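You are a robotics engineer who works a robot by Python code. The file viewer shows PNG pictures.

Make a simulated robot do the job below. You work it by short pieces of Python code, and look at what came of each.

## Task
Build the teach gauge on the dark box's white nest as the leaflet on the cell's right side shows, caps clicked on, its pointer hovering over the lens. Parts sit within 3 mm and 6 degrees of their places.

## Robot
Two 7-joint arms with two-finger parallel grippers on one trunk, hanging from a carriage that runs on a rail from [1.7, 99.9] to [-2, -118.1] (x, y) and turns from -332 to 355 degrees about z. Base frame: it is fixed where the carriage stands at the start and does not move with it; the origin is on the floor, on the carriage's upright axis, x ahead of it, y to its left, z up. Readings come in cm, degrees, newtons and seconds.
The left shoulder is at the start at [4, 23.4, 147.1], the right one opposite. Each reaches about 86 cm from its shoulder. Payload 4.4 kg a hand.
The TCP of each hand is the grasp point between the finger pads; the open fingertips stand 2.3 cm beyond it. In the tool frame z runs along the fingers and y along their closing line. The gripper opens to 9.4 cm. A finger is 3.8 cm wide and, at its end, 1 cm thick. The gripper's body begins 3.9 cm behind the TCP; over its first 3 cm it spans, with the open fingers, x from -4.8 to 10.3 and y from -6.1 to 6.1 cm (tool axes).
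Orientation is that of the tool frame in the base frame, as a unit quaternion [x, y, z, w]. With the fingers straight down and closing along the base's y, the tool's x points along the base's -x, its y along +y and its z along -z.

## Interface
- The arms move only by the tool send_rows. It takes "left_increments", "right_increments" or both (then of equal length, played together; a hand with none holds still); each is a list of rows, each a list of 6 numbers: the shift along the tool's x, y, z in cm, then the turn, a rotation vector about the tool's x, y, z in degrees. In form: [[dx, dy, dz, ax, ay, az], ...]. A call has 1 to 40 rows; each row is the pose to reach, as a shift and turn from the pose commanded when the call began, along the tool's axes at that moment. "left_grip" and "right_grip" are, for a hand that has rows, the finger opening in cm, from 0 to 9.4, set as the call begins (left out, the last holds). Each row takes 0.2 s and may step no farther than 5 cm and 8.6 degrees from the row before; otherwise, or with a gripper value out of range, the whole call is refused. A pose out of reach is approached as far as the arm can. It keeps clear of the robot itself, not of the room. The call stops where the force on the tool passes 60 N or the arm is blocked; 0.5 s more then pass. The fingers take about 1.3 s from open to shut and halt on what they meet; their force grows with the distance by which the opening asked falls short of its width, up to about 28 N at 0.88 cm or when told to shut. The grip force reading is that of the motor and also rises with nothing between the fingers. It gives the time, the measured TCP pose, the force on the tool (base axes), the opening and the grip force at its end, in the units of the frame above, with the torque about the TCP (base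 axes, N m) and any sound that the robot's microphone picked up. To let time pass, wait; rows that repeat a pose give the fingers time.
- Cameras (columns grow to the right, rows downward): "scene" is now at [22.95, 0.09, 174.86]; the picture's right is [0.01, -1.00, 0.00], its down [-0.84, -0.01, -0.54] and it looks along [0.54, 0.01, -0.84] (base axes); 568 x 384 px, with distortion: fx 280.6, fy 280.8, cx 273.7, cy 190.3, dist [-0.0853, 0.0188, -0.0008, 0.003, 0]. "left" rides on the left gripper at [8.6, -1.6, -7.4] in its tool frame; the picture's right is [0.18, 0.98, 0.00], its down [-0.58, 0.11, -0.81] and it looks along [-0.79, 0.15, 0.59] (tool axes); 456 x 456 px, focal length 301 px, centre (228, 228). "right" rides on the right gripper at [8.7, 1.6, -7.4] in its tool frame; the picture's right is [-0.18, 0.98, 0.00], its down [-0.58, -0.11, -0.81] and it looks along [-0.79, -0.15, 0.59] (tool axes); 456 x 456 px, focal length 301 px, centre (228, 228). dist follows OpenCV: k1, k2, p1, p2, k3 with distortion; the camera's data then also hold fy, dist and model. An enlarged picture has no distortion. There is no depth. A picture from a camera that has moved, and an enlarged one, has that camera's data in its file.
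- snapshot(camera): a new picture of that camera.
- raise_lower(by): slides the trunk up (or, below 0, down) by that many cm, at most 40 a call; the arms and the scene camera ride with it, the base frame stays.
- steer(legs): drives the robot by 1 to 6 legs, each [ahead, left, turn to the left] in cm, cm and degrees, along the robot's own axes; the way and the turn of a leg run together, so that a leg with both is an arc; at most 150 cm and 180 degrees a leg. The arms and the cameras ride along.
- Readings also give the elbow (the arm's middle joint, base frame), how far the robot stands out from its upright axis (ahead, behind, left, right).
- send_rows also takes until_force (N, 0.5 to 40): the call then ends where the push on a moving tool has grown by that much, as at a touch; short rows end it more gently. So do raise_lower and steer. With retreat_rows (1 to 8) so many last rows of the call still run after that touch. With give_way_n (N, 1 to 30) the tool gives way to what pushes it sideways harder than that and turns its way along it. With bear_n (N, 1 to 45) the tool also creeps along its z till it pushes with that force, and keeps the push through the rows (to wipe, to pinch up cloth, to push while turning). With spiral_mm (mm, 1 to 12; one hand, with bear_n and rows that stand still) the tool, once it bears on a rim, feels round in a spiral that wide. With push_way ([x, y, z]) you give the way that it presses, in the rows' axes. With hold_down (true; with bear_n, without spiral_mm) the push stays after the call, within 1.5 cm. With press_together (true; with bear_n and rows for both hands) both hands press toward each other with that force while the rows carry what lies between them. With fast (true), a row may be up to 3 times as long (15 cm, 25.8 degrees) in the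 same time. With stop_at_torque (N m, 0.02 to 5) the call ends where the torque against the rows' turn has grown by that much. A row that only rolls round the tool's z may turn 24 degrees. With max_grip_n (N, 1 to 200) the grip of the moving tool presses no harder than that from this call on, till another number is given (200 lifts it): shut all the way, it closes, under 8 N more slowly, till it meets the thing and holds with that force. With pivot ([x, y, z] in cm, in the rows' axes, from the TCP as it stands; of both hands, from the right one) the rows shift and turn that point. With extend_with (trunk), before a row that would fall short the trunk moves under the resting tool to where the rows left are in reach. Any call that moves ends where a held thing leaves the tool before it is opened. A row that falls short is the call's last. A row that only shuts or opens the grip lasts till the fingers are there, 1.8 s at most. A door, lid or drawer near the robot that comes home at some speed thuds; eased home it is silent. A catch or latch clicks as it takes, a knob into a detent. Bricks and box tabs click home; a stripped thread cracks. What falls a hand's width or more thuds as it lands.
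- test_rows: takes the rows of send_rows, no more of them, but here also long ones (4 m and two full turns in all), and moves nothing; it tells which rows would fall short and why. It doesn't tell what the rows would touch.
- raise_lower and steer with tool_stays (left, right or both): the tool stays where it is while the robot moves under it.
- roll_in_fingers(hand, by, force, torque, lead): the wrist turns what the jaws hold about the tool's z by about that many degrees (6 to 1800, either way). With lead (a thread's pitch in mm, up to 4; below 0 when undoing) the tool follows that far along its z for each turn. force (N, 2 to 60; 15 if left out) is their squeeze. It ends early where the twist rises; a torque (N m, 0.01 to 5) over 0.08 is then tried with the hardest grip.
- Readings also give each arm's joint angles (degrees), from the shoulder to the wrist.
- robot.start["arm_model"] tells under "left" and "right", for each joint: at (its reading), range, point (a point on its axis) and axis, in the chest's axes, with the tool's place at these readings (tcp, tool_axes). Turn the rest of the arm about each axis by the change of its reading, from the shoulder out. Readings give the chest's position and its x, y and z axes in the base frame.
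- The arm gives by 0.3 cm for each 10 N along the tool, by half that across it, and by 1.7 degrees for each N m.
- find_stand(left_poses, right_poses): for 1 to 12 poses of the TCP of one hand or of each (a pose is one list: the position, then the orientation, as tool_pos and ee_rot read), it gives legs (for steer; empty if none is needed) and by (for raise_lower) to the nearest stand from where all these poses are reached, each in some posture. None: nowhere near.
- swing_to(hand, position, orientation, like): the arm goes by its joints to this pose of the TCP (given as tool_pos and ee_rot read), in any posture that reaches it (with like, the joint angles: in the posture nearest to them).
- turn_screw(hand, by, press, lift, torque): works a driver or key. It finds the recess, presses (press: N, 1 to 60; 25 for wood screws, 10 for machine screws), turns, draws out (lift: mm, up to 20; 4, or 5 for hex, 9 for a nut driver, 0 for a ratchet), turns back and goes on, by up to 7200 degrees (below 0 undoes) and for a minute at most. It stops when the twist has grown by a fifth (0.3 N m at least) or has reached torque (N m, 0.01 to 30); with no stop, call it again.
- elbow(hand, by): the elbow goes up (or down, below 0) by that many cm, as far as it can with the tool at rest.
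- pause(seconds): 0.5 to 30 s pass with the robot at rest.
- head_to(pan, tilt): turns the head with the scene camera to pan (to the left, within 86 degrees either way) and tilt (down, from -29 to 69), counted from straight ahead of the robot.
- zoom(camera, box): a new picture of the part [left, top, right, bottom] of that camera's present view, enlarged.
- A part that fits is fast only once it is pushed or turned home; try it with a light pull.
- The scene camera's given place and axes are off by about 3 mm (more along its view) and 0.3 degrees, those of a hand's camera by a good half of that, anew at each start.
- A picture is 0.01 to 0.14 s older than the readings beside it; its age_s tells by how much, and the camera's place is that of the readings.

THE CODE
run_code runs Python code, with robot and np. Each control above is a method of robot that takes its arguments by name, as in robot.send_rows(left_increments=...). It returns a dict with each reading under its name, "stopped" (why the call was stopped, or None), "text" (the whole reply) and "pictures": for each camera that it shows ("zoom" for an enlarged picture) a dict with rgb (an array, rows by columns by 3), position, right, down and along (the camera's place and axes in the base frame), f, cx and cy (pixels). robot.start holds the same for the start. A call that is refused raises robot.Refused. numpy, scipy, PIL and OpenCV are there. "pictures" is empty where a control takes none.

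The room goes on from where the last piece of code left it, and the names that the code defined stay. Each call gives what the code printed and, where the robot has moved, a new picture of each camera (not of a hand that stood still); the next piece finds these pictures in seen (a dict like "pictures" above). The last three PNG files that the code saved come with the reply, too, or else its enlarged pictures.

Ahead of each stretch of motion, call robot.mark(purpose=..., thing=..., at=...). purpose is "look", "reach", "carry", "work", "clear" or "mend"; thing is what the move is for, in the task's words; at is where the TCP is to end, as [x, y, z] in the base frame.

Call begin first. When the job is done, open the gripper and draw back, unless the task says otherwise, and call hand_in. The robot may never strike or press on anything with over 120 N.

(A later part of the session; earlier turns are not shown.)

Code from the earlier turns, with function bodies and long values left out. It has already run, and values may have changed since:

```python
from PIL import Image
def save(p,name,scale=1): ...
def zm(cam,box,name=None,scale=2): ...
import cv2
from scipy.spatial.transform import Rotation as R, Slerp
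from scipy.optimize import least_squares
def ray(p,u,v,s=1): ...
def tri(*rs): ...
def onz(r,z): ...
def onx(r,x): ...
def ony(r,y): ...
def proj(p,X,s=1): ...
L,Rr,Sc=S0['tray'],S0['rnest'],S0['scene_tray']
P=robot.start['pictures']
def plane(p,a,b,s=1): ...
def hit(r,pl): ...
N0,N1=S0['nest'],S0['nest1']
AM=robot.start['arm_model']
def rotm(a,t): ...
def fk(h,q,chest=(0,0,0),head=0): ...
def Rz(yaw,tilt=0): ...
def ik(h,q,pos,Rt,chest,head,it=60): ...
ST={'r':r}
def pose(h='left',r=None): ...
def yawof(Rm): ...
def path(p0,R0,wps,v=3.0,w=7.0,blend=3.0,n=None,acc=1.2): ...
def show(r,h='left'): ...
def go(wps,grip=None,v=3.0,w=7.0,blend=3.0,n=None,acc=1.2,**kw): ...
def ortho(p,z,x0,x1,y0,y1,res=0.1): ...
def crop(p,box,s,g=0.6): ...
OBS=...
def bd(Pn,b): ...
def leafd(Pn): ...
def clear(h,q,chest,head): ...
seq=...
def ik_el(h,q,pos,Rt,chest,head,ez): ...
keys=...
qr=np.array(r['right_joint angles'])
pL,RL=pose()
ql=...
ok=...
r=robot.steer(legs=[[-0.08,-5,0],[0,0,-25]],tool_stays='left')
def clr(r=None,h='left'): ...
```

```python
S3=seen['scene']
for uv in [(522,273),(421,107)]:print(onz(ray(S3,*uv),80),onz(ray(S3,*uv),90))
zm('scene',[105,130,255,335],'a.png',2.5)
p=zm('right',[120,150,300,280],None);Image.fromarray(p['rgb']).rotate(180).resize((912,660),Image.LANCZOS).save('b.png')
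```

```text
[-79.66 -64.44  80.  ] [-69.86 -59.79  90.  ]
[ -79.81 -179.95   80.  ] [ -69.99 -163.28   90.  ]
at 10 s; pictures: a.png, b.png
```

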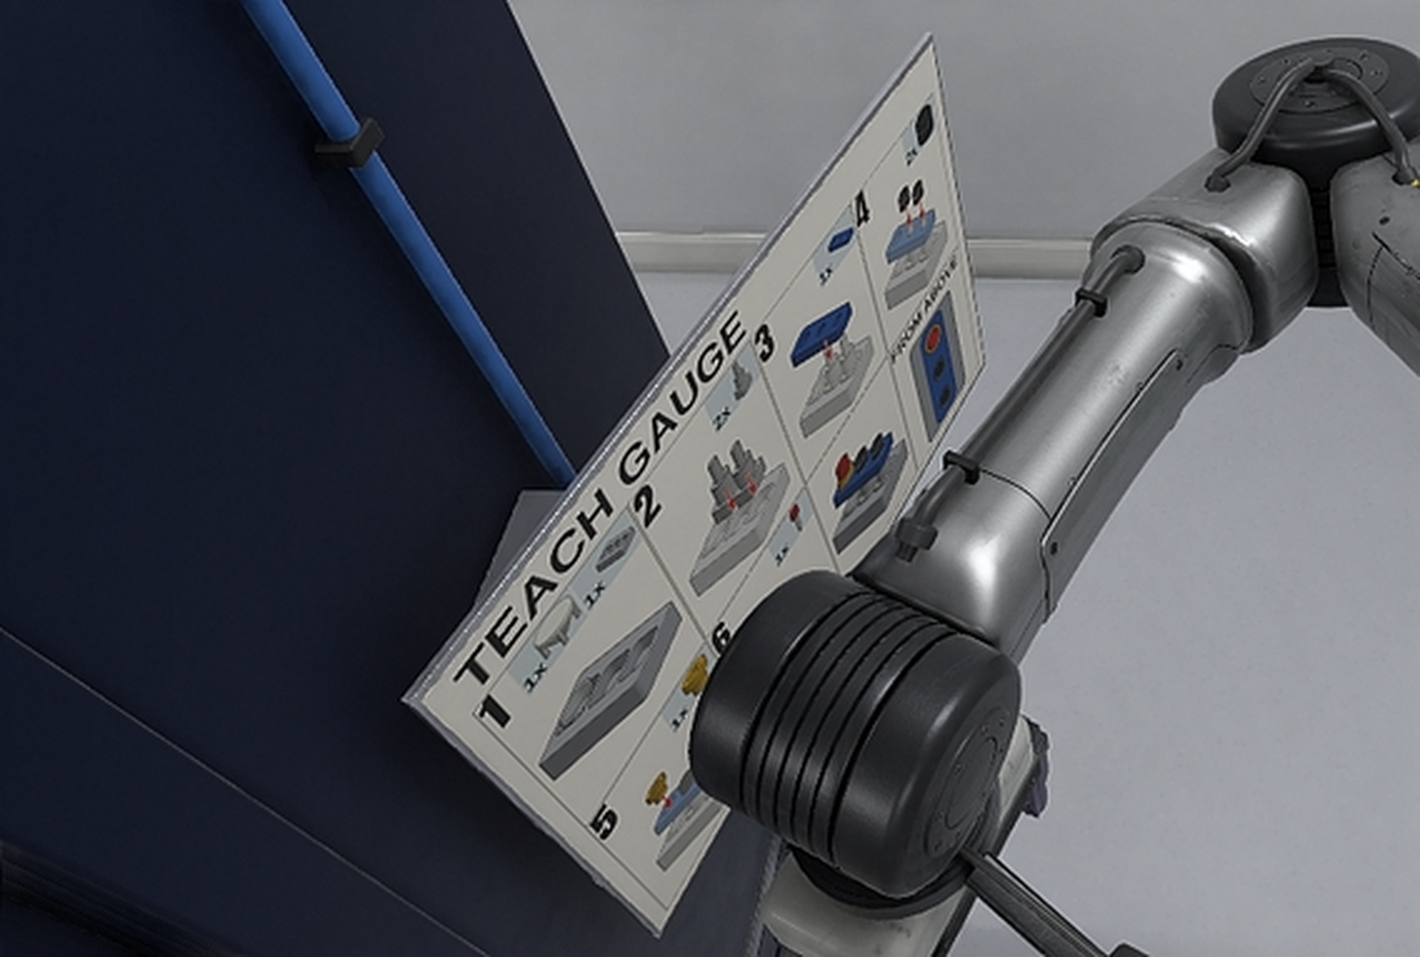

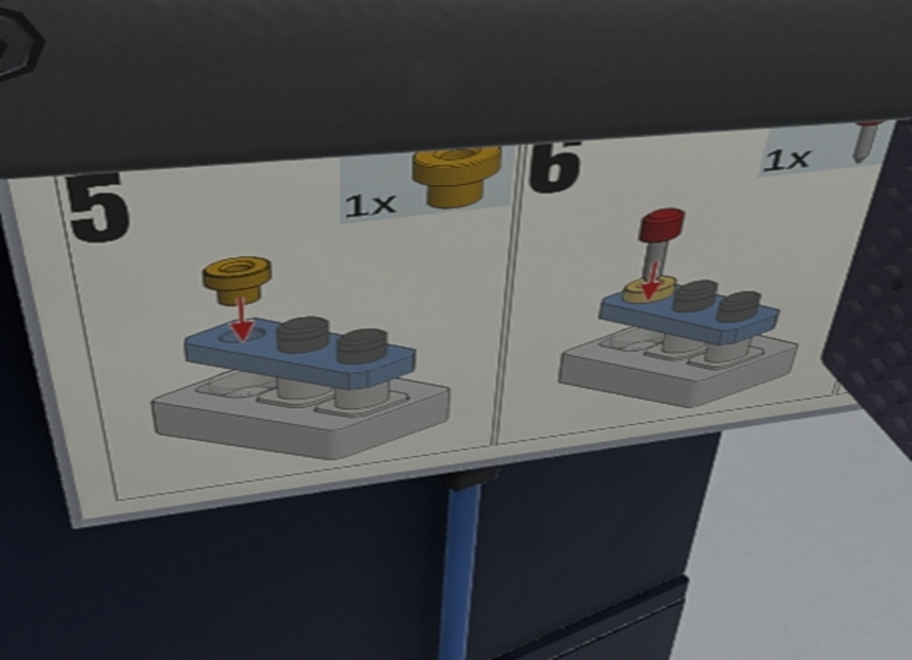

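```python
hd=r['robot x, y, heading'][2]
d=rotm([0,0,1],np.radians(-hd))@np.array([-0.44,-26,0])
r=robot.steer(legs=[[round(d[0],2),round(d[1],2),0]]);ST['r']=r;show(r);print(r['robot x, y, heading'],r['right_tool_pos'],clr(),clr(h='right'))
p=zm('right',[110,120,350,290],None);Image.fromarray(p['rgb']).rotate(180).resize((912,912),Image.LANCZOS).save('b.png')
c=np.array(r['chest position'])-[0,0,20]
g=clear('right',r['right_joint angles'],c,r['robot x, y, heading'][2]);print(g)
if r['stopped'] is None and min(g.values())>3 and r['left_tool_pos'][0]<35:
    r=robot.raise_lower(by=-33);ST['r']=r;show(r);print(clr(),clr(h='right'))
```

```text
t 11.8 stop None | pos [ 31.96  12.19 131.88] yaw 45.4 lean [0.06 0.15] w 3.99 gf 0.0 F [0.1, 0.0, 0.4] M [0.02, -0.01, -0.01] 
   q [66.1, 137.4, -81.2, 140.6, 95.1, -71.8, 73.7] elb [3.25, 24.17, 158.09] chest [-0.52, -30.49, 147.11]
[-0.54, -30.55, -24.6] [22.53, -59.4, 123.95] {'glass': 9.1, 'beam': 14.4, 'cable': 19.5} {'leaf': 8.1, 'post': 15.3, 'beam': 31.8}
{'leaf': 5.4, 'post': 15.3, 'beam': 31.5}
t 16.5 stop None | pos [32.05 12.2  98.79] yaw 45.4 lean [0.06 0.15] w 3.99 gf 0.0 F [0.1, 0.6, -0.1] M [-0.03, 0.0, -0.01] 
   q [66.0, 137.4, -81.1, 140.5, 95.2, -71.7, 73.6] elb [3.57, 24.15, 125.14] chest [-0.48, -30.44, 114.1]
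{'cable': 9.8, 'beam': 11.3, 'glass': 16.1} {'leaf': 5.3, 'post': 15.1, 'table': 30.1}
at 17 s; pictures: scene, right, left, b.png
```

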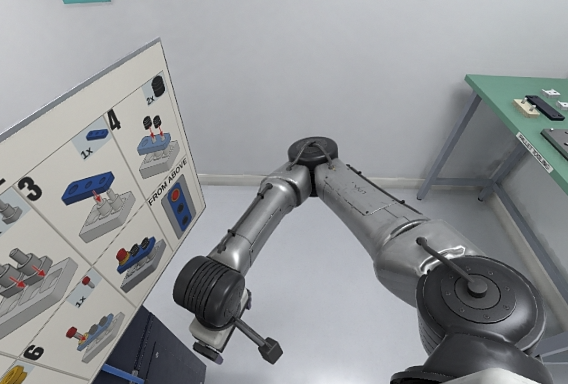

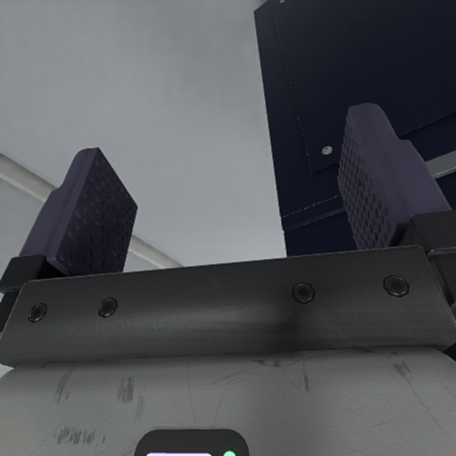

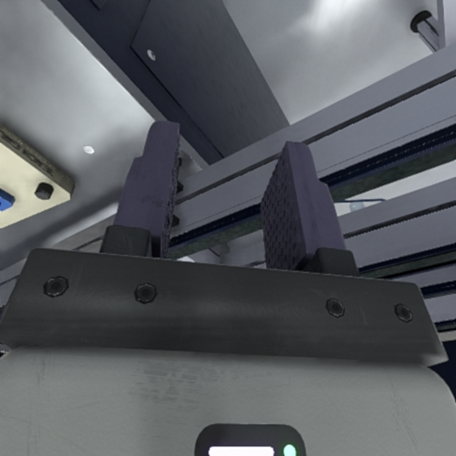

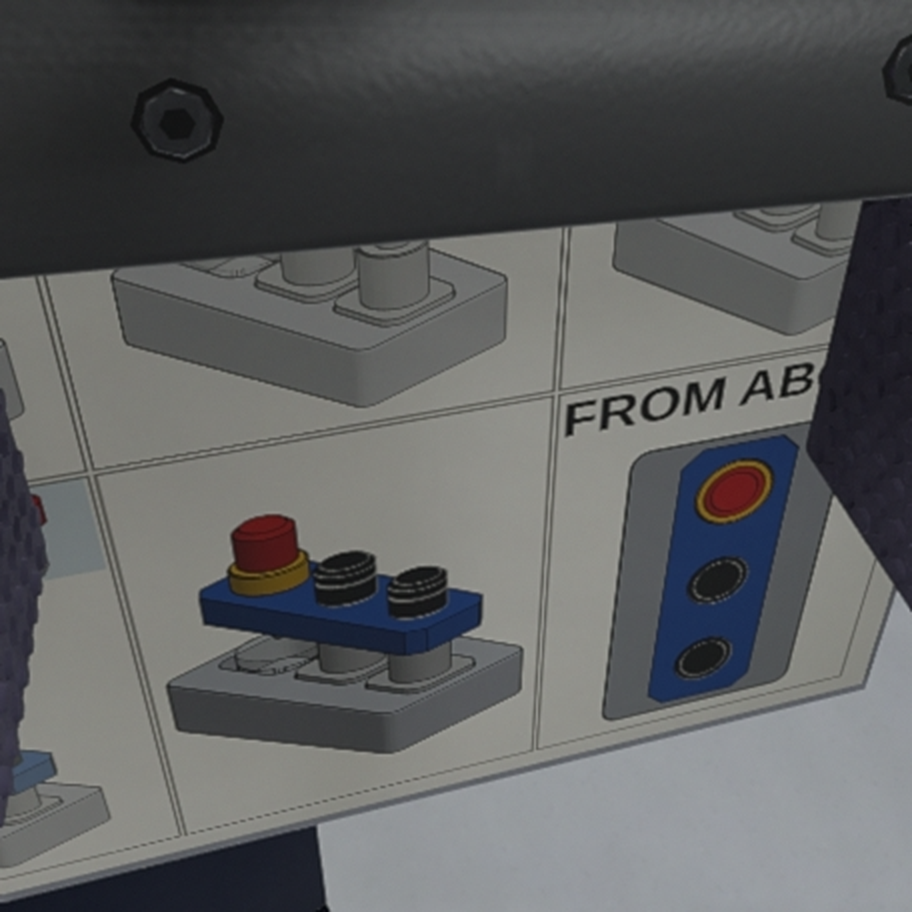

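```python
def rect_leaf(p,u0,u1,z0,z1,res=0.025):
    A=np.array([41.75,-38.5,0]);u=np.array([-0.334,-0.943,0])
    U,Z=np.meshgrid(np.arange(u0,u1,res),np.arange(z1,z0,-res))
    W=A+U.reshape(-1,1)*u+Z.reshape(-1,1)*np.array([0,0,1])
    uv=proj(p,W).astype('float32').reshape(*U.shape,2)
    return cv2.remap(np.asarray(p['rgb']).astype('uint8'),uv[...,0],uv[...,1],cv2.INTER_CUBIC)
p=zm('scene',[0,70,230,250]);Image.fromarray(rect_leaf(p,18,43,113,133)).save('a.png')
p=zm('scene',[0,190,200,350]);Image.fromarray(rect_leaf(p,8,33,103,130)).save('b.png')
hd=r['robot x, y, heading'][2];c=np.array(r['chest position'])
for ez in [125,118,114,111]:
    q,e=ik_el('left',np.array(r['left_joint angles']),*pose(),c,hd,ez)
    print('ez',ez,q.round(0),round(e,2),clear('left',q,c,-60))
    p0=fk('left',q,c,-60)[0]
    for pos,yaw in [((54,-10,103.5),8),((62,2,103.5),3),((72,5,98),0)]+seq[2:]:
        for t in np.linspace(0.1,1,10):
            q,e,el=ik('left',q,p0+(np.array(pos)-p0)*t,Rz(yaw),c,-60)
        p0=np.array(pos)
        if ez in(118,111):print(pos,q.round(0),round(e,2),el.round(0),clear('left',q,c,-60))
```

```text
ez 125 [ 66. 138. -81. 140.  95. -72.  73.] 0.0 {'beam': 1.2, 'glass': 5.9, 'cable': 8.3}
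ez 118 [ 82. 136. -86. 140.  93. -84.  74.] 0.0 {'beam': 5.8, 'cable': 7.7, 'post': 9.0}
(54, -10, 103.5) [ 81. 140. -78. 131.  99. -91.  60.] 0.0 [ 32.  14. 119.] {'beam': 1.8, 'glass': 6.6, 'cable': 9.0}
(62, 2, 103.5) [ 82. 140. -81. 106.  97. -92.  30.] 0.0 [ 32.  14. 118.] {'beam': 3.9, 'cable': 4.9, 'glass': 7.8}
(72, 5, 98) [ 85. 126. -90.  82.  93. -87.  16.] 0.0 [ 40.  11. 116.] {'beam': 3.8, 'cable': 5.7, 'glass': 8.6}
(79, 4.3, 84) [  99.  110. -121.   57.  100.  -70.    6.] 0.0 [ 48.   4. 111.] {'box': 2.0, 'beam': 8.0, 'cable': 10.7}
(80, 9.4, 84) [ 104.  107. -128.   42.  107.  -71.   13.] 0.0 [ 50.   3. 110.] {'box': 7.0, 'beam': 8.9, 'conv': 10.3}
(79, 4.3, 108) [  79.  113.  -68.   60.   88. -102.    8.] 0.0 [ 47.   5. 117.] {'beam': 1.4, 'glass': 5.1, 'cable': 10.1}
(76.5, -6.6, 108) [  81.  113.  -69.   80.   91. -103.   28.] 0.0 [ 47.   6. 117.] {'beam': 1.9, 'glass': 5.6, 'cable': 9.9}
(82.9, -6.6, 112) [  77.   99.  -52.   57.   77. -112.   16.] 0.0 [ 53.  -1. 117.] {'beam': 2.4, 'glass': 6.4, 'box': 11.1}
(67, 10, 108) [  89.  133.  -73.   84.   89. -106.   95.] 0.0 [ 36.  13. 115.] {'cable': 2.6, 'beam': 2.6, 'glass': 7.5}
(67, 10, 82.5) [ 109.  135. -112.   80.   78.  -80.   93.] 0.0 [ 35.  12. 105.] {'cable': 3.2, 'box': 7.6, 'conv': 9.0}
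(61, 14.7, 82.5) [ 101.  143. -111.   85.   82.  -75.    4.] 0.0 [ 30.  14. 108.] {'cable': 1.2, 'conv': 5.4, 'box': 12.3}
(70, 8, 110) [  79.  129.  -71.   79.   95. -102.   11.] 0.0 [ 38.  11. 119.] {'beam': 0.4, 'cable': 4.5, 'glass': 4.6}
(76.5, -6.6, 110) [  74.  113.  -63.   79.   94. -103.   28.] 0.0 [ 47.   5. 119.] {'beam': 0.1, 'glass': 3.8, 'cable': 10.3}
(61, 5.7, 82.5) [  89.  137. -116.   99.   87.  -64.   22.] 0.0 [ 33.  14. 113.] {'box': 3.3, 'cable': 3.6, 'beam': 9.5}
(72.5, 4, 82.5) [  95.  121. -117.   76.   93.  -67.   15.] 0.0 [ 43.   9. 111.] {'box': 1.6, 'cable': 6.7, 'beam': 7.9}
(72.5, 12.5, 84) [  96.  123. -116.   63.   96.  -71.    0.] 0.0 [ 42.  10. 111.] {'cable': 5.4, 'conv': 8.0, 'beam': 8.3}
ez 114 [ 90. 136. -88. 140.  91. -92.  75.] 0.0 {'beam': 6.5, 'cable': 7.7, 'post': 9.0}
ez 111 [ 97. 136. -90. 140.  90. -97.  75.] 0.0 {'beam': 6.5, 'cable': 7.7, 'post': 9.0}
(54, -10, 103.5) [  96.  138.  -80.  131.   96. -103.   62.] 0.0 [ 33.  14. 112.] {'beam': 1.8, 'glass': 6.6, 'cable': 8.2}
(62, 2, 103.5) [  95.  138.  -81.  106.   90. -103.   30.] 0.0 [ 32.  14. 112.] {'cable': 4.8, 'beam': 5.2, 'glass': 10.3}
(72, 5, 98) [ 98. 126. -90.  82.  85. -95.  15.] 0.0 [ 40.  11. 112.] {'cable': 5.7, 'beam': 8.0, 'box': 11.4}
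(79, 4.3, 84) [ 112.  113. -121.   57.   89.  -76.    7.] 0.0 [ 47.   5. 108.] {'box': 2.0, 'beam': 10.8, 'cable': 10.9}
(80, 9.4, 84) [ 117.  110. -126.   42.   92.  -76.   14.] 0.0 [ 49.   3. 108.] {'box': 7.0, 'conv': 10.3, 'beam': 11.1}
(79, 4.3, 108) [  92.  111.  -71.   60.   78. -108.    7.] 0.0 [ 48.   5. 115.] {'beam': 4.3, 'glass': 8.0, 'cable': 10.0}
(76.5, -6.6, 108) [  96.  111.  -76.   80.   84. -109.   28.] 0.0 [ 48.   5. 114.] {'beam': 5.2, 'glass': 8.9, 'cable': 10.1}
(82.9, -6.6, 112) [  94.   97.  -63.   57.   72. -115.   15.] 0.0 [ 53.  -2. 115.] {'beam': 3.8, 'glass': 8.0, 'box': 9.7}
(67, 10, 108) [ 100.  131.  -72.   84.   80. -115.   94.] 0.0 [ 37.  12. 111.] {'cable': 3.3, 'beam': 4.3, 'glass': 9.8}
(67, 10, 82.5) [ 119.  138. -108.   80.   69.  -88.   90.] 0.0 [ 34.  11. 101.] {'cable': 4.1, 'box': 7.6, 'conv': 8.6}
(61, 14.7, 82.5) [ 107.  145. -108.   85.   77.  -81.    3.] 0.0 [ 29.  14. 105.] {'cable': 1.6, 'conv': 5.4, 'box': 12.3}
(70, 8, 110) [  86.  127.  -70.   79.   89. -108.   12.] 0.0 [ 39.  11. 116.] {'beam': 2.0, 'cable': 4.6, 'glass': 6.8}
(76.5, -6.6, 110) [  84.  111.  -67.   79.   89. -108.   28.] 0.0 [ 48.   5. 116.] {'beam': 2.5, 'glass': 6.2, 'cable': 10.2}
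(61, 5.7, 82.5) [  96.  140. -114.   99.   82.  -71.   21.] 0.0 [ 31.  14. 110.] {'box': 3.3, 'cable': 3.8, 'conv': 12.7}
(72.5, 4, 82.5) [ 103.  123. -117.   76.   87.  -73.   15.] 0.0 [ 42.   9. 109.] {'box': 1.6, 'cable': 6.8, 'beam': 10.5}
(72.5, 12.5, 84) [ 103.  124. -114.   63.   89.  -75.    0.] 0.0 [ 41.  10. 109.] {'cable': 5.1, 'conv': 8.0, 'box': 10.1}
at 17 s; pictures: a.png, b.png
```

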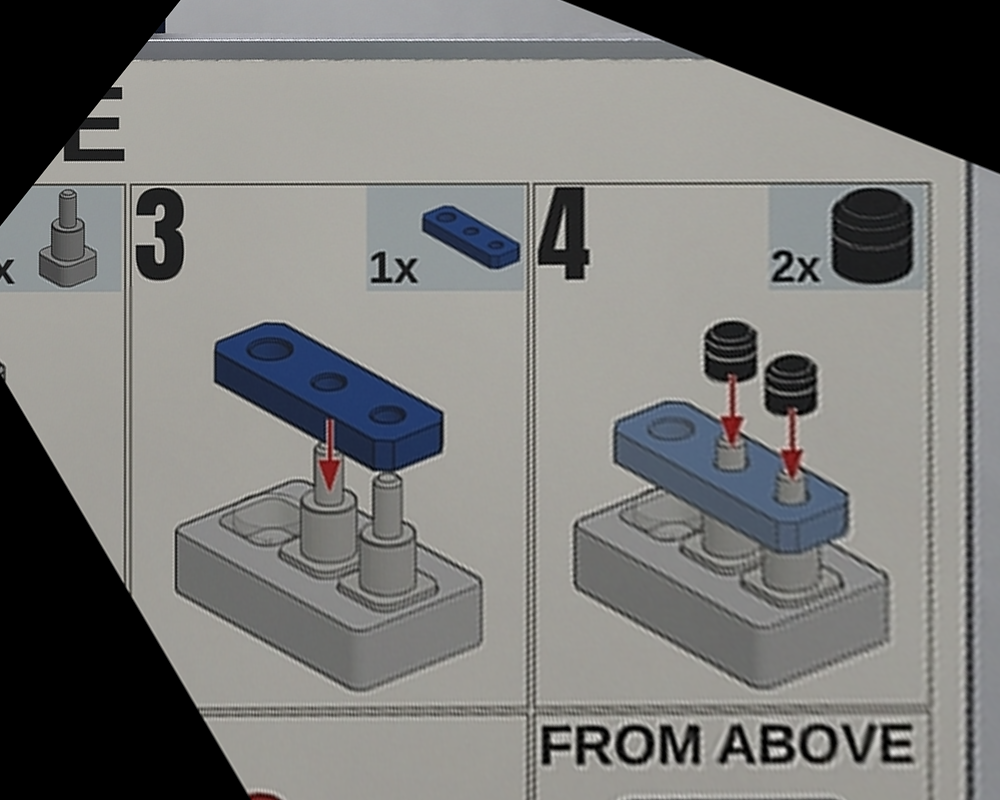

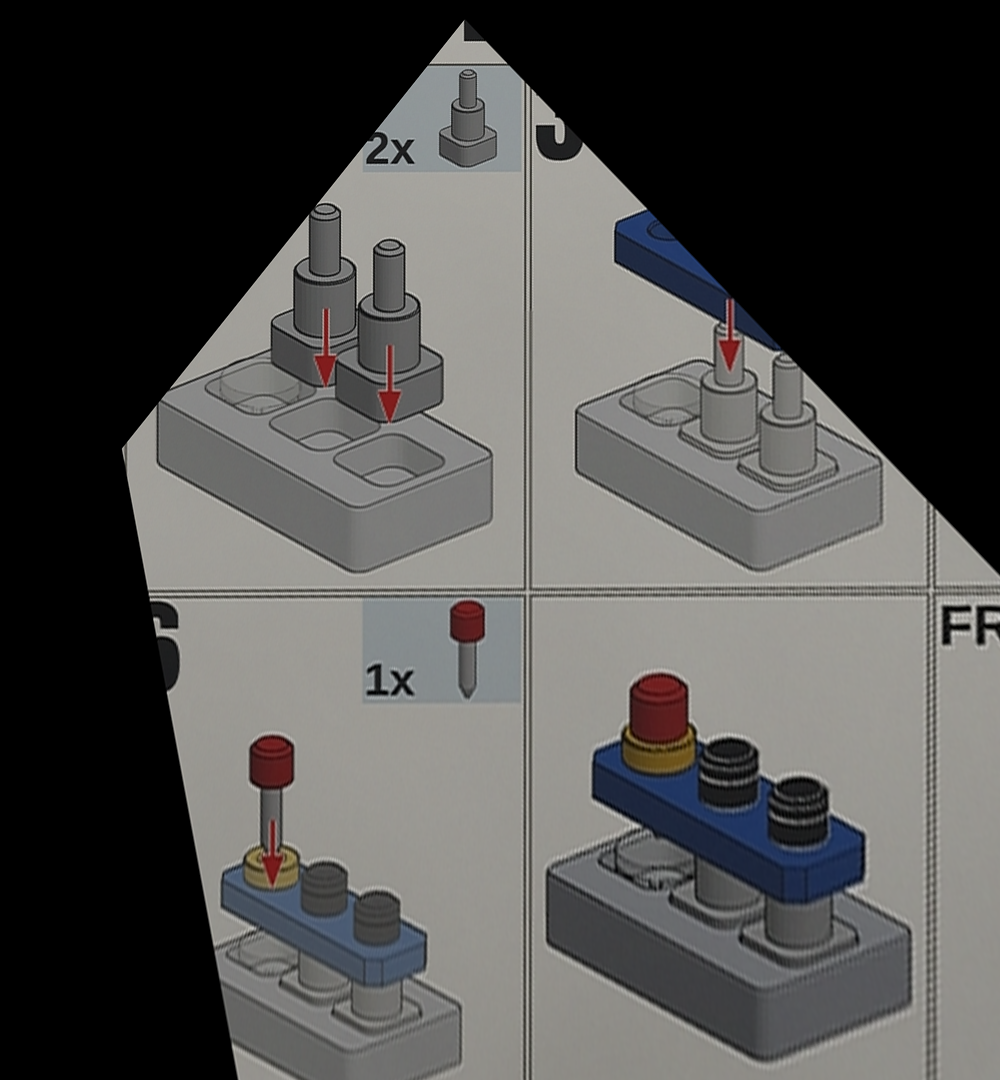

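```python
r=robot.elbow(hand='left',by=-14);ST['r']=r;show(r)
g=clear('left',r['left_joint angles'],r['chest position'],-60);print(g)
if min(g.values())>3:
    r=robot.steer(legs=[[0,0,round(-60-r['robot x, y, heading'][2],1)]]);ST['r']=r;show(r);print(r['robot x, y, heading'],clr())
    robot.mark(purpose='look',thing='white nest',at=r['left_tool_pos'])
    r=robot.head_to(pan=86,tilt=52);ST['r']=r;show(r)
```

```text
t 18.0 stop None | pos [32.04 12.2  98.76] yaw 45.4 lean [0.21 0.09] w 3.99 gf 0.0 F [0.3, -0.9, -1.0] M [0.01, -0.03, -0.03] 
   q [96.3, 135.7, -89.8, 140.6, 90.5, -96.4, 74.8] elb [2.04, 25.05, 111.2] chest [-0.6, -30.49, 114.0]
{'beam': 6.5, 'cable': 7.8, 'post': 8.9}
t 20.2 stop None | pos [ 50.68 -14.69  98.83] yaw 10.0 lean [0.1  0.12] w 3.99 gf 0.0 F [0.5, -0.9, -0.3] M [0.02, -0.01, -0.03] 
   q [96.2, 135.7, -89.9, 140.5, 90.4, -96.3, 74.8] elb [34.04, 13.38, 111.29] chest [-0.57, -30.33, 113.92]
[-0.71, -30.38, -60.2] {'beam': 6.7, 'cable': 7.6, 'post': 8.9}
t 23.0 stop None | pos [ 50.72 -14.71  98.84] yaw 10.0 lean [0.1  0.12] w 3.99 gf 0.0 F [-0.1, 0.4, -0.2] M [0.0, 0.0, -0.02] 
   q [96.2, 135.7, -89.9, 140.6, 90.4, -96.3, 74.8] elb [34.04, 13.38, 111.29] chest [-0.55, -30.33, 113.92]
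at 23 s; pictures: scene, right, left
```

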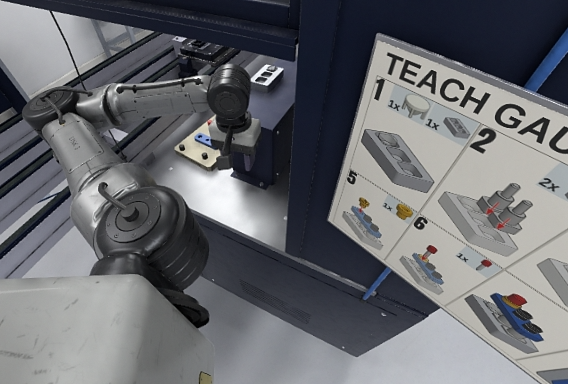

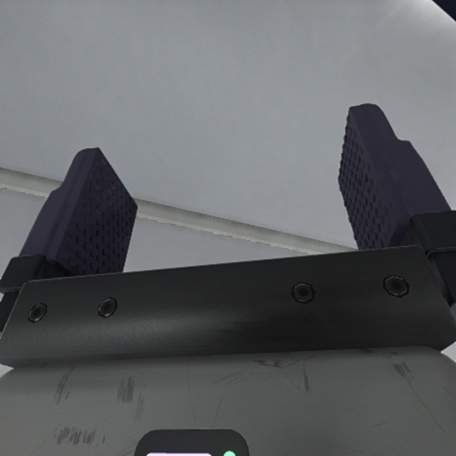

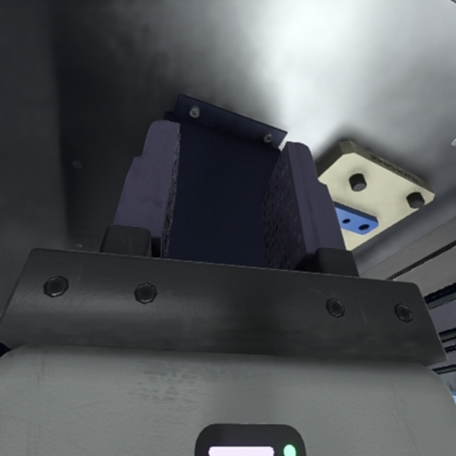

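```python
S4=seen['scene'];L4=seen['left']
N4=zm('scene',[222,40,318,105],'a.png',2.5)
B4=zm('scene',[100,0,320,200],'b.png',2.5)
T4=zm('left',[305,130,445,270],'c.png',2)
print(S4['position'])
```

```text
[ 14.23 -41.01 142.42]
at 23 s; pictures: a.png, b.png, c.png
```

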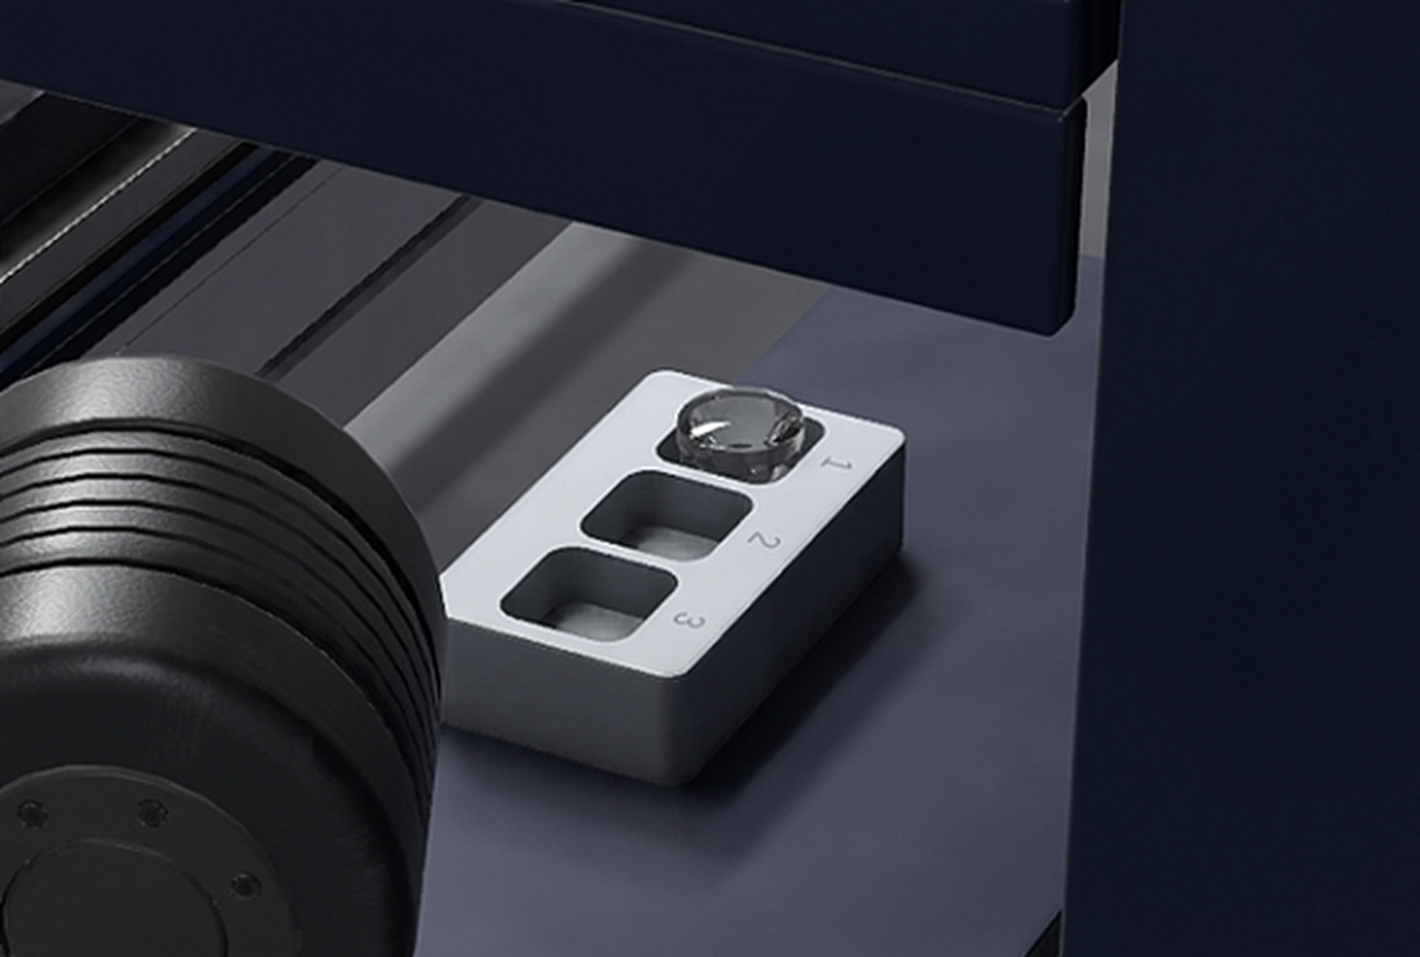

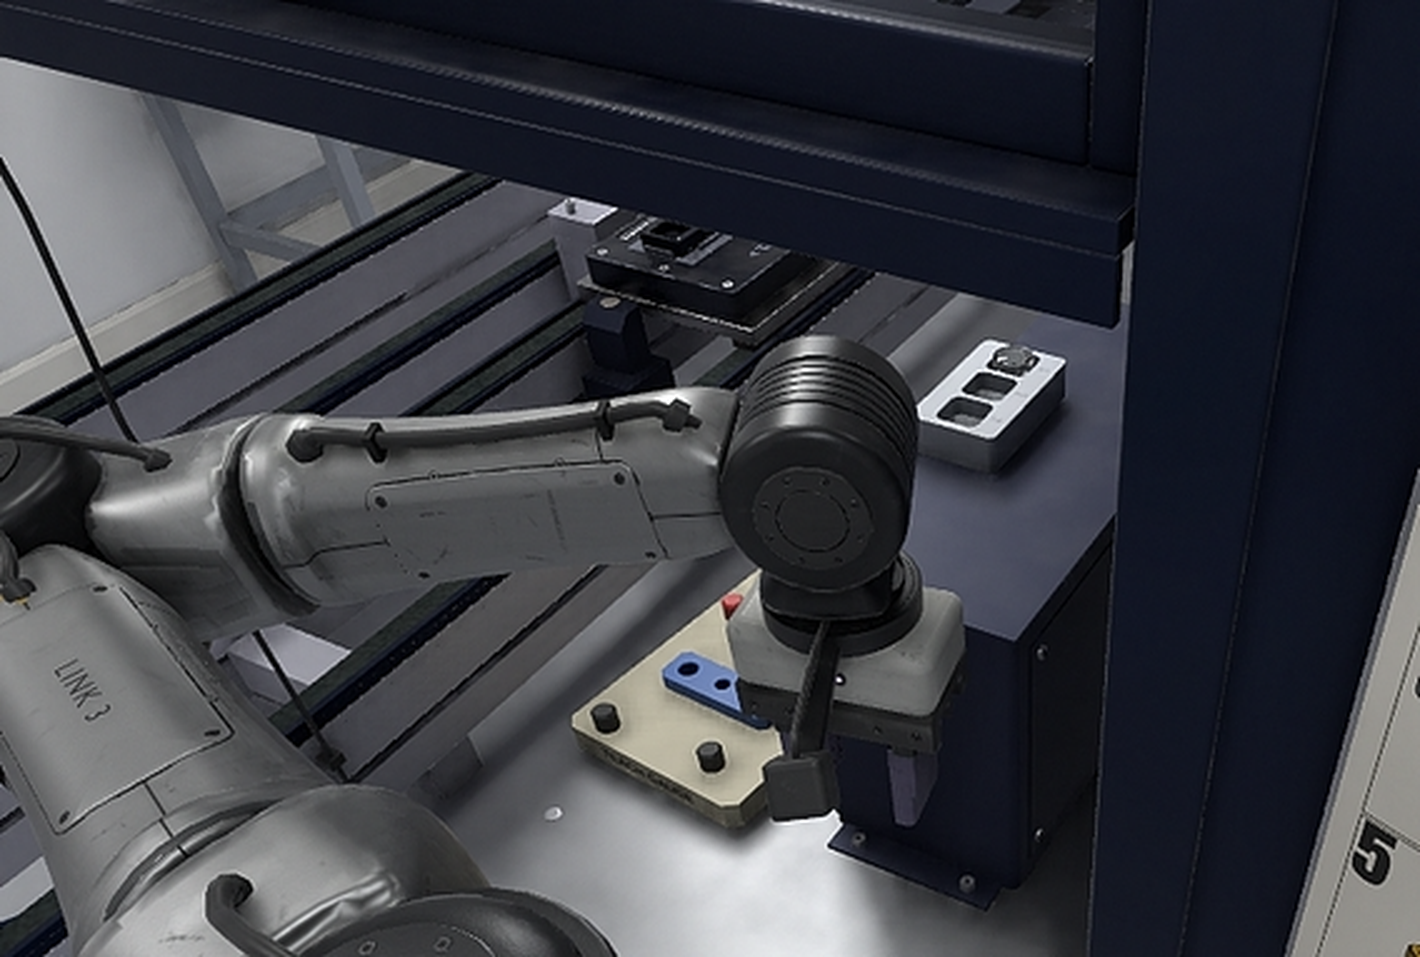

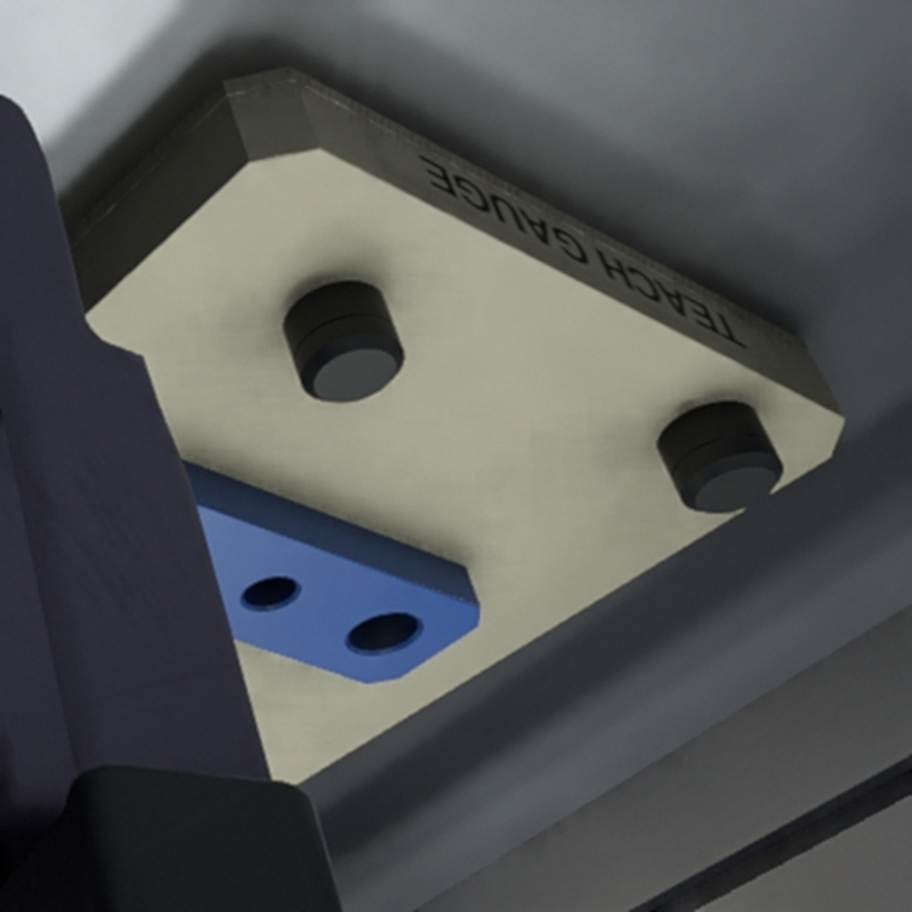

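```python
print('1',tri(ray(N0,537,377,2),ray(N1,567,247,2),ray(N4,836,465,2.5)))
print('2',tri(ray(N0,540,463,2),ray(N1,646,297,2),ray(N4,763,541,2.5)))
print('3',tri(ray(N0,544,552,2),ray(N1,729,349,2),ray(Rr,310,749,2),ray(N4,689,621,2.5)))
pl=plane(Sc,(0,496),(1130,523),2)
for uv in [(0,55),(560,190),(1110,326)]:print('beam',hit(ray(B4,*uv,2.5),pl))
pl=plane(P['left'],(235,345),(900,440),2)
for uv in [(0,55),(560,190),(1110,326)]:print('beam',hit(ray(B4,*uv,2.5),pl))
print('boxcorner',tri(ray(B4,1014,640,2.5),ray(Rr,54,504,2)))
print('capR',tri(ray(L,289,252,2),ray(Rr,591,126,2),ray(Sc,560,580,2),ray(T4,354,375,2)))
print('capL',tri(ray(L,587,307,2),ray(Rr,818,90,2),ray(Sc,322,579,2),ray(T4,734,489,2)))
print('mid',tri(ray(L,397,454,2),ray(T4,270,593,2),ray(B4,723,684,2.5)))
print('big',tri(ray(L,493,480,2),ray(T4,384,633,2),ray(B4,688,668,2.5)))
print('traycorner',tri(ray(L,193,99,2),ray(T4,320,148,2),ray(Rr,524,53,2)))
print('traycorner',tri(ray(L,670,257,2),ray(T4,845,418,2),ray(Rr,872,34,2)))
print('cable',onx(ray(B4,0,160,2.5),45),onx(ray(B4,130,435,2.5),45),onx(ray(B4,330,755,2.5),45))
Image.fromarray(np.hstack([ortho(L,81.3,75,84,0,13,0.025),ortho(Rr,81.3,75,84,0,13,0.025)])).save('a.png')
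Image.fromarray(np.hstack([ortho(p,101.4,73,86,-11,-2,0.02) for p in (N0,N1,N4)])).save('b.png')
```

```text
1 (array([ 83.32,  -8.94, 100.96]), [0.05, 0.18, 0.13])
2 (array([ 80.07,  -8.89, 100.98]), [0.06, 0.21, 0.15])
3 (array([ 76.66,  -8.99, 101.24]), [0.21, 0.12, 0.32, 0.25])
beam [ 44.32  13.78 126.21]
beam [ 43.91 -11.31 126.36]
beam [ 43.66 -29.15 126.35]
beam [ 46.08  17.   125.26]
beam [ 45.33  -9.88 125.59]
beam [ 45.02 -28.6  125.61]
boxcorner (array([ 61.11, -17.68,  99.08]), [0.13, 0.13])
capR (array([61.07,  5.67, 81.29]), [0.2, 0.2, 0.27, 0.19])
capL (array([61.03, 14.73, 81.36]), [0.21, 0.14, 0.28, 0.21])
mid (array([67.21,  8.77, 81.03]), [0.18, 0.2, 0.38])
big (array([67.49, 11.97, 81.1 ]), [0.2, 0.21, 0.4])
traycorner (array([58.03,  2.79, 79.83]), [0.07, 0.08, 0.15])
traycorner (array([59.91, 17.02, 79.8 ]), [0.08, 0.11, 0.19])
cable [ 45.    18.94 121.7 ] [ 45.    21.65 109.12] [45.   21.18 87.85]
at 23 s; pictures: a.png, b.png
```

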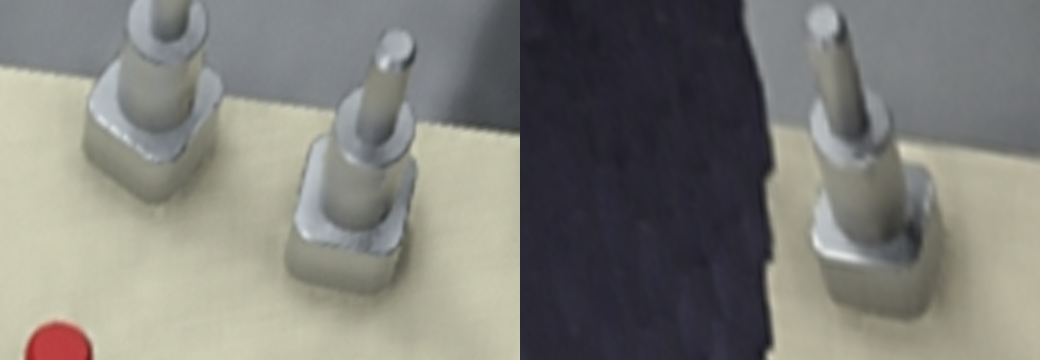

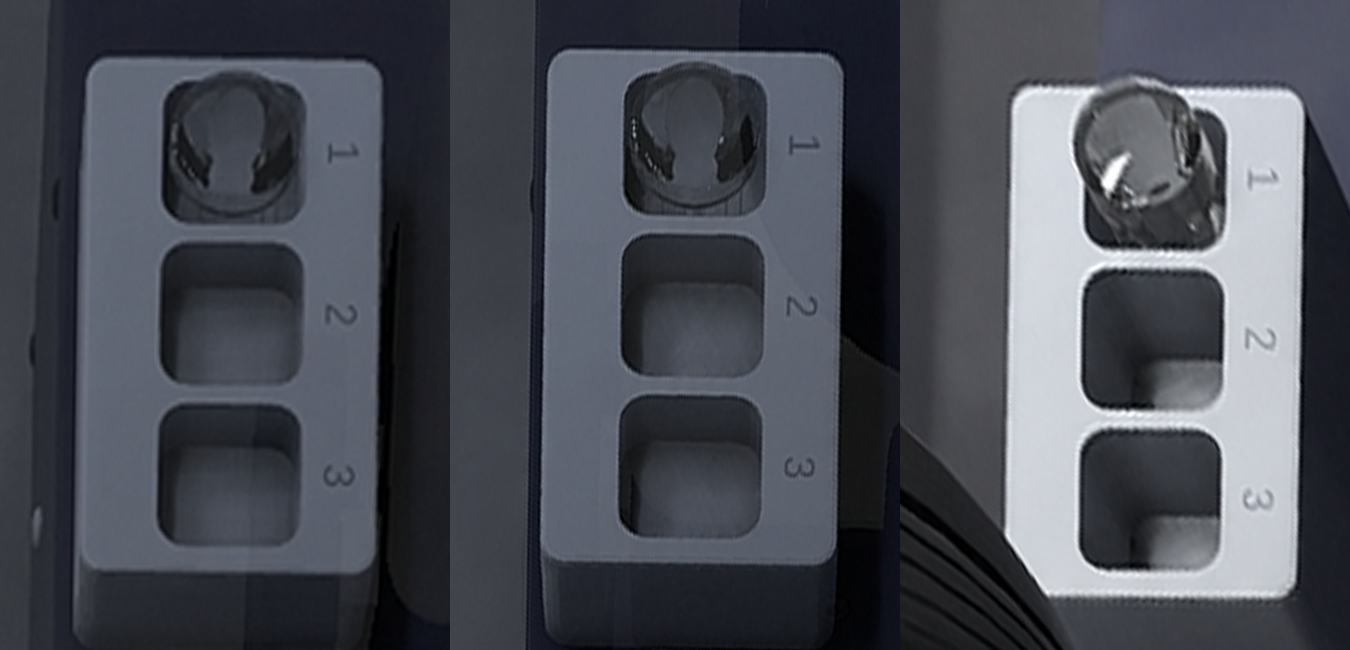

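```python
OBS['beam']=([43.9,-30,125.3],[52,80,131.5]);OBS['cable']=([44.7,21.0,78],[46,22,128])
def sim(rows,verbose=True):
    r=ST['r'];p0,R0=pose();q=np.array(r['left_joint angles']);c=r['chest position'];hd=r['robot x, y, heading'][2]
    worst={};emax=0
    for row in rows:
        q,e,el=ik('left',q,p0+R0@np.array(row[:3]),R0@R.from_rotvec(row[3:],degrees=True).as_matrix(),c,hd);emax=max(e,emax)
        for k,v in clear('left',q,c,hd).items():worst[k]=min(worst.get(k,99),v)
    if verbose:print('sim',len(rows),'rows; end q',q.round(0),'elb',el.round(1),'err %.2f'%emax,worst)
    return min(worst.values()),emax
EST={'p':pose()[0],'R':pose()[1],'n':2}
def go(wps,grip=None,v=3.0,w=7.0,blend=3.0,n=None,acc=1.2,minclear=0.8,dry=False,**kw):
    p0,R0=EST['p'],EST['R']
    rows=path(p0,R0,wps,v,w,blend,n,acc)
    c,e=sim(rows)
    t=robot.test_rows(left_increments=rows)['text']
    if dry or c<minclear or 'every row' not in t:
        print('NOT MOVED',t)
        if dry:return
        raise RuntimeError('not moved')
    if grip is not None:kw['left_grip']=grip
    r=robot.send_rows(left_increments=rows,**kw);ST['r']=r;show(r)
    upd(np.array(wps[-1][0],float),wps[-1][1],reset=r['stopped'] is not None or 'bear_n' in kw or 'give_way_n' in kw)
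    print('    est',EST['p'],clr());return r
def upd(p=None,Rm=None,reset=False):
    pm,Rq=pose()
    if reset or p is None:EST.update(p=pm,R=Rq,n=1);return
    EST['n']+=1;K=max(1/EST['n'],0.3)
    EST['p']=p+K*(pm-p);EST['R']=Rm@R.from_rotvec(K*R.from_matrix(Rm.T@Rq).as_rotvec()).as_matrix()
def show(r,h='left'):
    p,Rm=pose(h,r)
    print('t',r['clock'],'stop',r['stopped'],'| pos',p,'yaw %.1f'%yawof(Rm),'lean',np.degrees(Rm[:2,2]),'w',r[h+'_width'],'gf',r[h+'_finger_force'],'F',r[h+'_force'],'M',r[h+'_moment'],'\n    q',r[h+'_joint angles'],'elb',r[h+'_elbow'],'chest',r['chest position'])
    ex={k:v for k,v in r.items() if k not in robot.start and 'joints allow' not in k}
    if ex:print('   ',ex)
robot.mark(purpose='reach',thing='first post',at=[78.7,4.3,83.8])
r=go([([56.3,-5,98.8],Rz(4)),([58.8,3,98.3],Rz(0)),([68,5,96],Rz(-4)),([76.3,4.6,91.5],Rz(-7))],grip=3.6,blend=3)
```

```text
sim 15 rows; end q [ 102.  119. -102.   70.   85.  -86.    4.] elb [ 43.9   8.  110.2] err 0.00 {'beam': 4.5, 'cable': 3.9, 'post': 9.8, 'glass': 10.5, 'box': 5.9}
t 26.5 stop None | pos [76.21  4.55 91.42] yaw -7.0 lean [ 0.11 -0.01] w 3.63 gf 0.0 F [-0.6, -0.4, -0.4] M [-0.03, -0.03, -0.02] 
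    q [101.1, 119.0, -102.5, 69.7, 85.9, -85.5, 4.6] elb [43.73, 7.97, 110.22] chest [-0.55, -30.33, 113.96]
    est [76.27  4.58 91.47] {'box': 5.7, 'beam': 6.5, 'cable': 7.4}
at 27 s; pictures: scene, left
```

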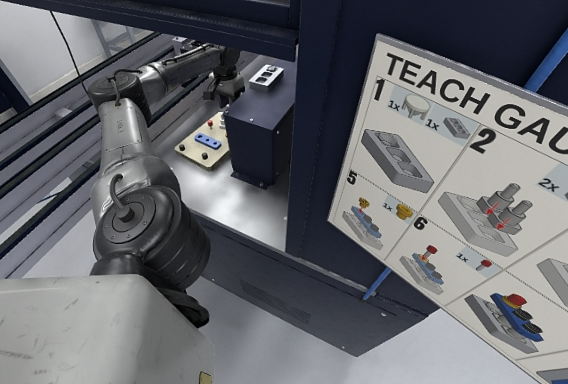

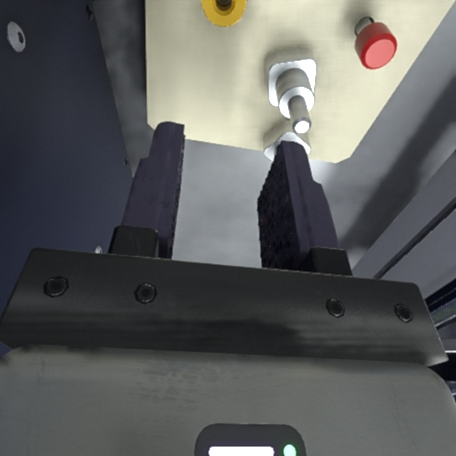

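```python
L5=seen['left']
print(L5['position'])
print('post foot',onz(ray(L5,292,82),81.1),'top',onz(ray(L5,302,126),85.7))
print('post2 foot',onz(ray(L5,287,150),81.1))
print('bush',onz(ray(L5,224,5),80.5),'pointer base',onz(ray(L5,364,26),79.8))
print('corners',onz(ray(L5,148,122),79.8),onz(ray(L5,348,158),79.8))
print('old corners',onz(ray(L,146,718,2),79.8),onz(ray(L,553,818,2),79.8),'pointer',onz(ray(L,489,615,2),79.8))
Z5=zm('left',[200,0,410,210],'a.png',2.5)
T5=zm('scene',[160,70,280,175],'b.png',2.5)
Image.fromarray(np.hstack([ortho(p,81.1,68,86,-2,18,0.04) for p in (L,L5)])).save('c.png')
print(r['text'])
```

```text
[67.55  4.04 98.93]
post foot [76.72  8.53 81.1 ] top [76.57  8.42 85.7 ]
post2 foot [81.81  9.37 81.1 ]
bush [73.27  4.22 80.5 ] pointer base [73.97 12.13 79.8 ]
corners [80.99 -0.89 79.8 ] [83.33 14.92 79.8 ]
old corners [81.   -1.14 79.8 ] [83.03 14.72 79.8 ] pointer [73.91 11.83 79.8 ]
clock: 26.5
left_tool_pos: [76.21, 4.55, 91.42]
left_ee_rot: [0.061, 0.998, 0.0, 0.001]
left_force: [-0.6, -0.4, -0.4]
left_moment: [-0.03, -0.03, -0.02]
left_width: 3.63
left_finger_force: 0.0
left_joint angles: [101.1, 119.0, -102.5, 69.7, 85.9, -85.5, 4.6]
left_elbow: [43.73, 7.97, 110.22]
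right_tool_pos: [1.36, -67.5, 90.86]
right_ee_rot: [0.501, 0.865, 0.0, 0.0]
right_force: [0.5, -0.1, 0.0]
right_moment: [0.0, 0.0, 0.0]
right_width: 9.4
right_finger_force: 0.0
right_joint angles: [66.5, 48.0, -78.6, 139.4, 75.1, -97.5, 88.9]
right_elbow: [-28.37, -80.24, 103.96]
left joints allow a turn about the tool's z of: [170.0, -170.0]
trunk travel left (down, up): [-27.7, 49.3]
robot x, y, heading: [-0.71, -30.38, -60.2]
stands out: [38.7, 18.1, 89.5, 56.4]
chest position: [-0.55, -30.33, 113.96]
chest axes: [[0.4999, -0.8661, 0.0], [0.8661, 0.4999, 0.0], [0.0, 0.0, 1.0]]
head pan, tilt: [86.0, 52.0]
at 27 s; pictures: a.png, b.png, c.png
```

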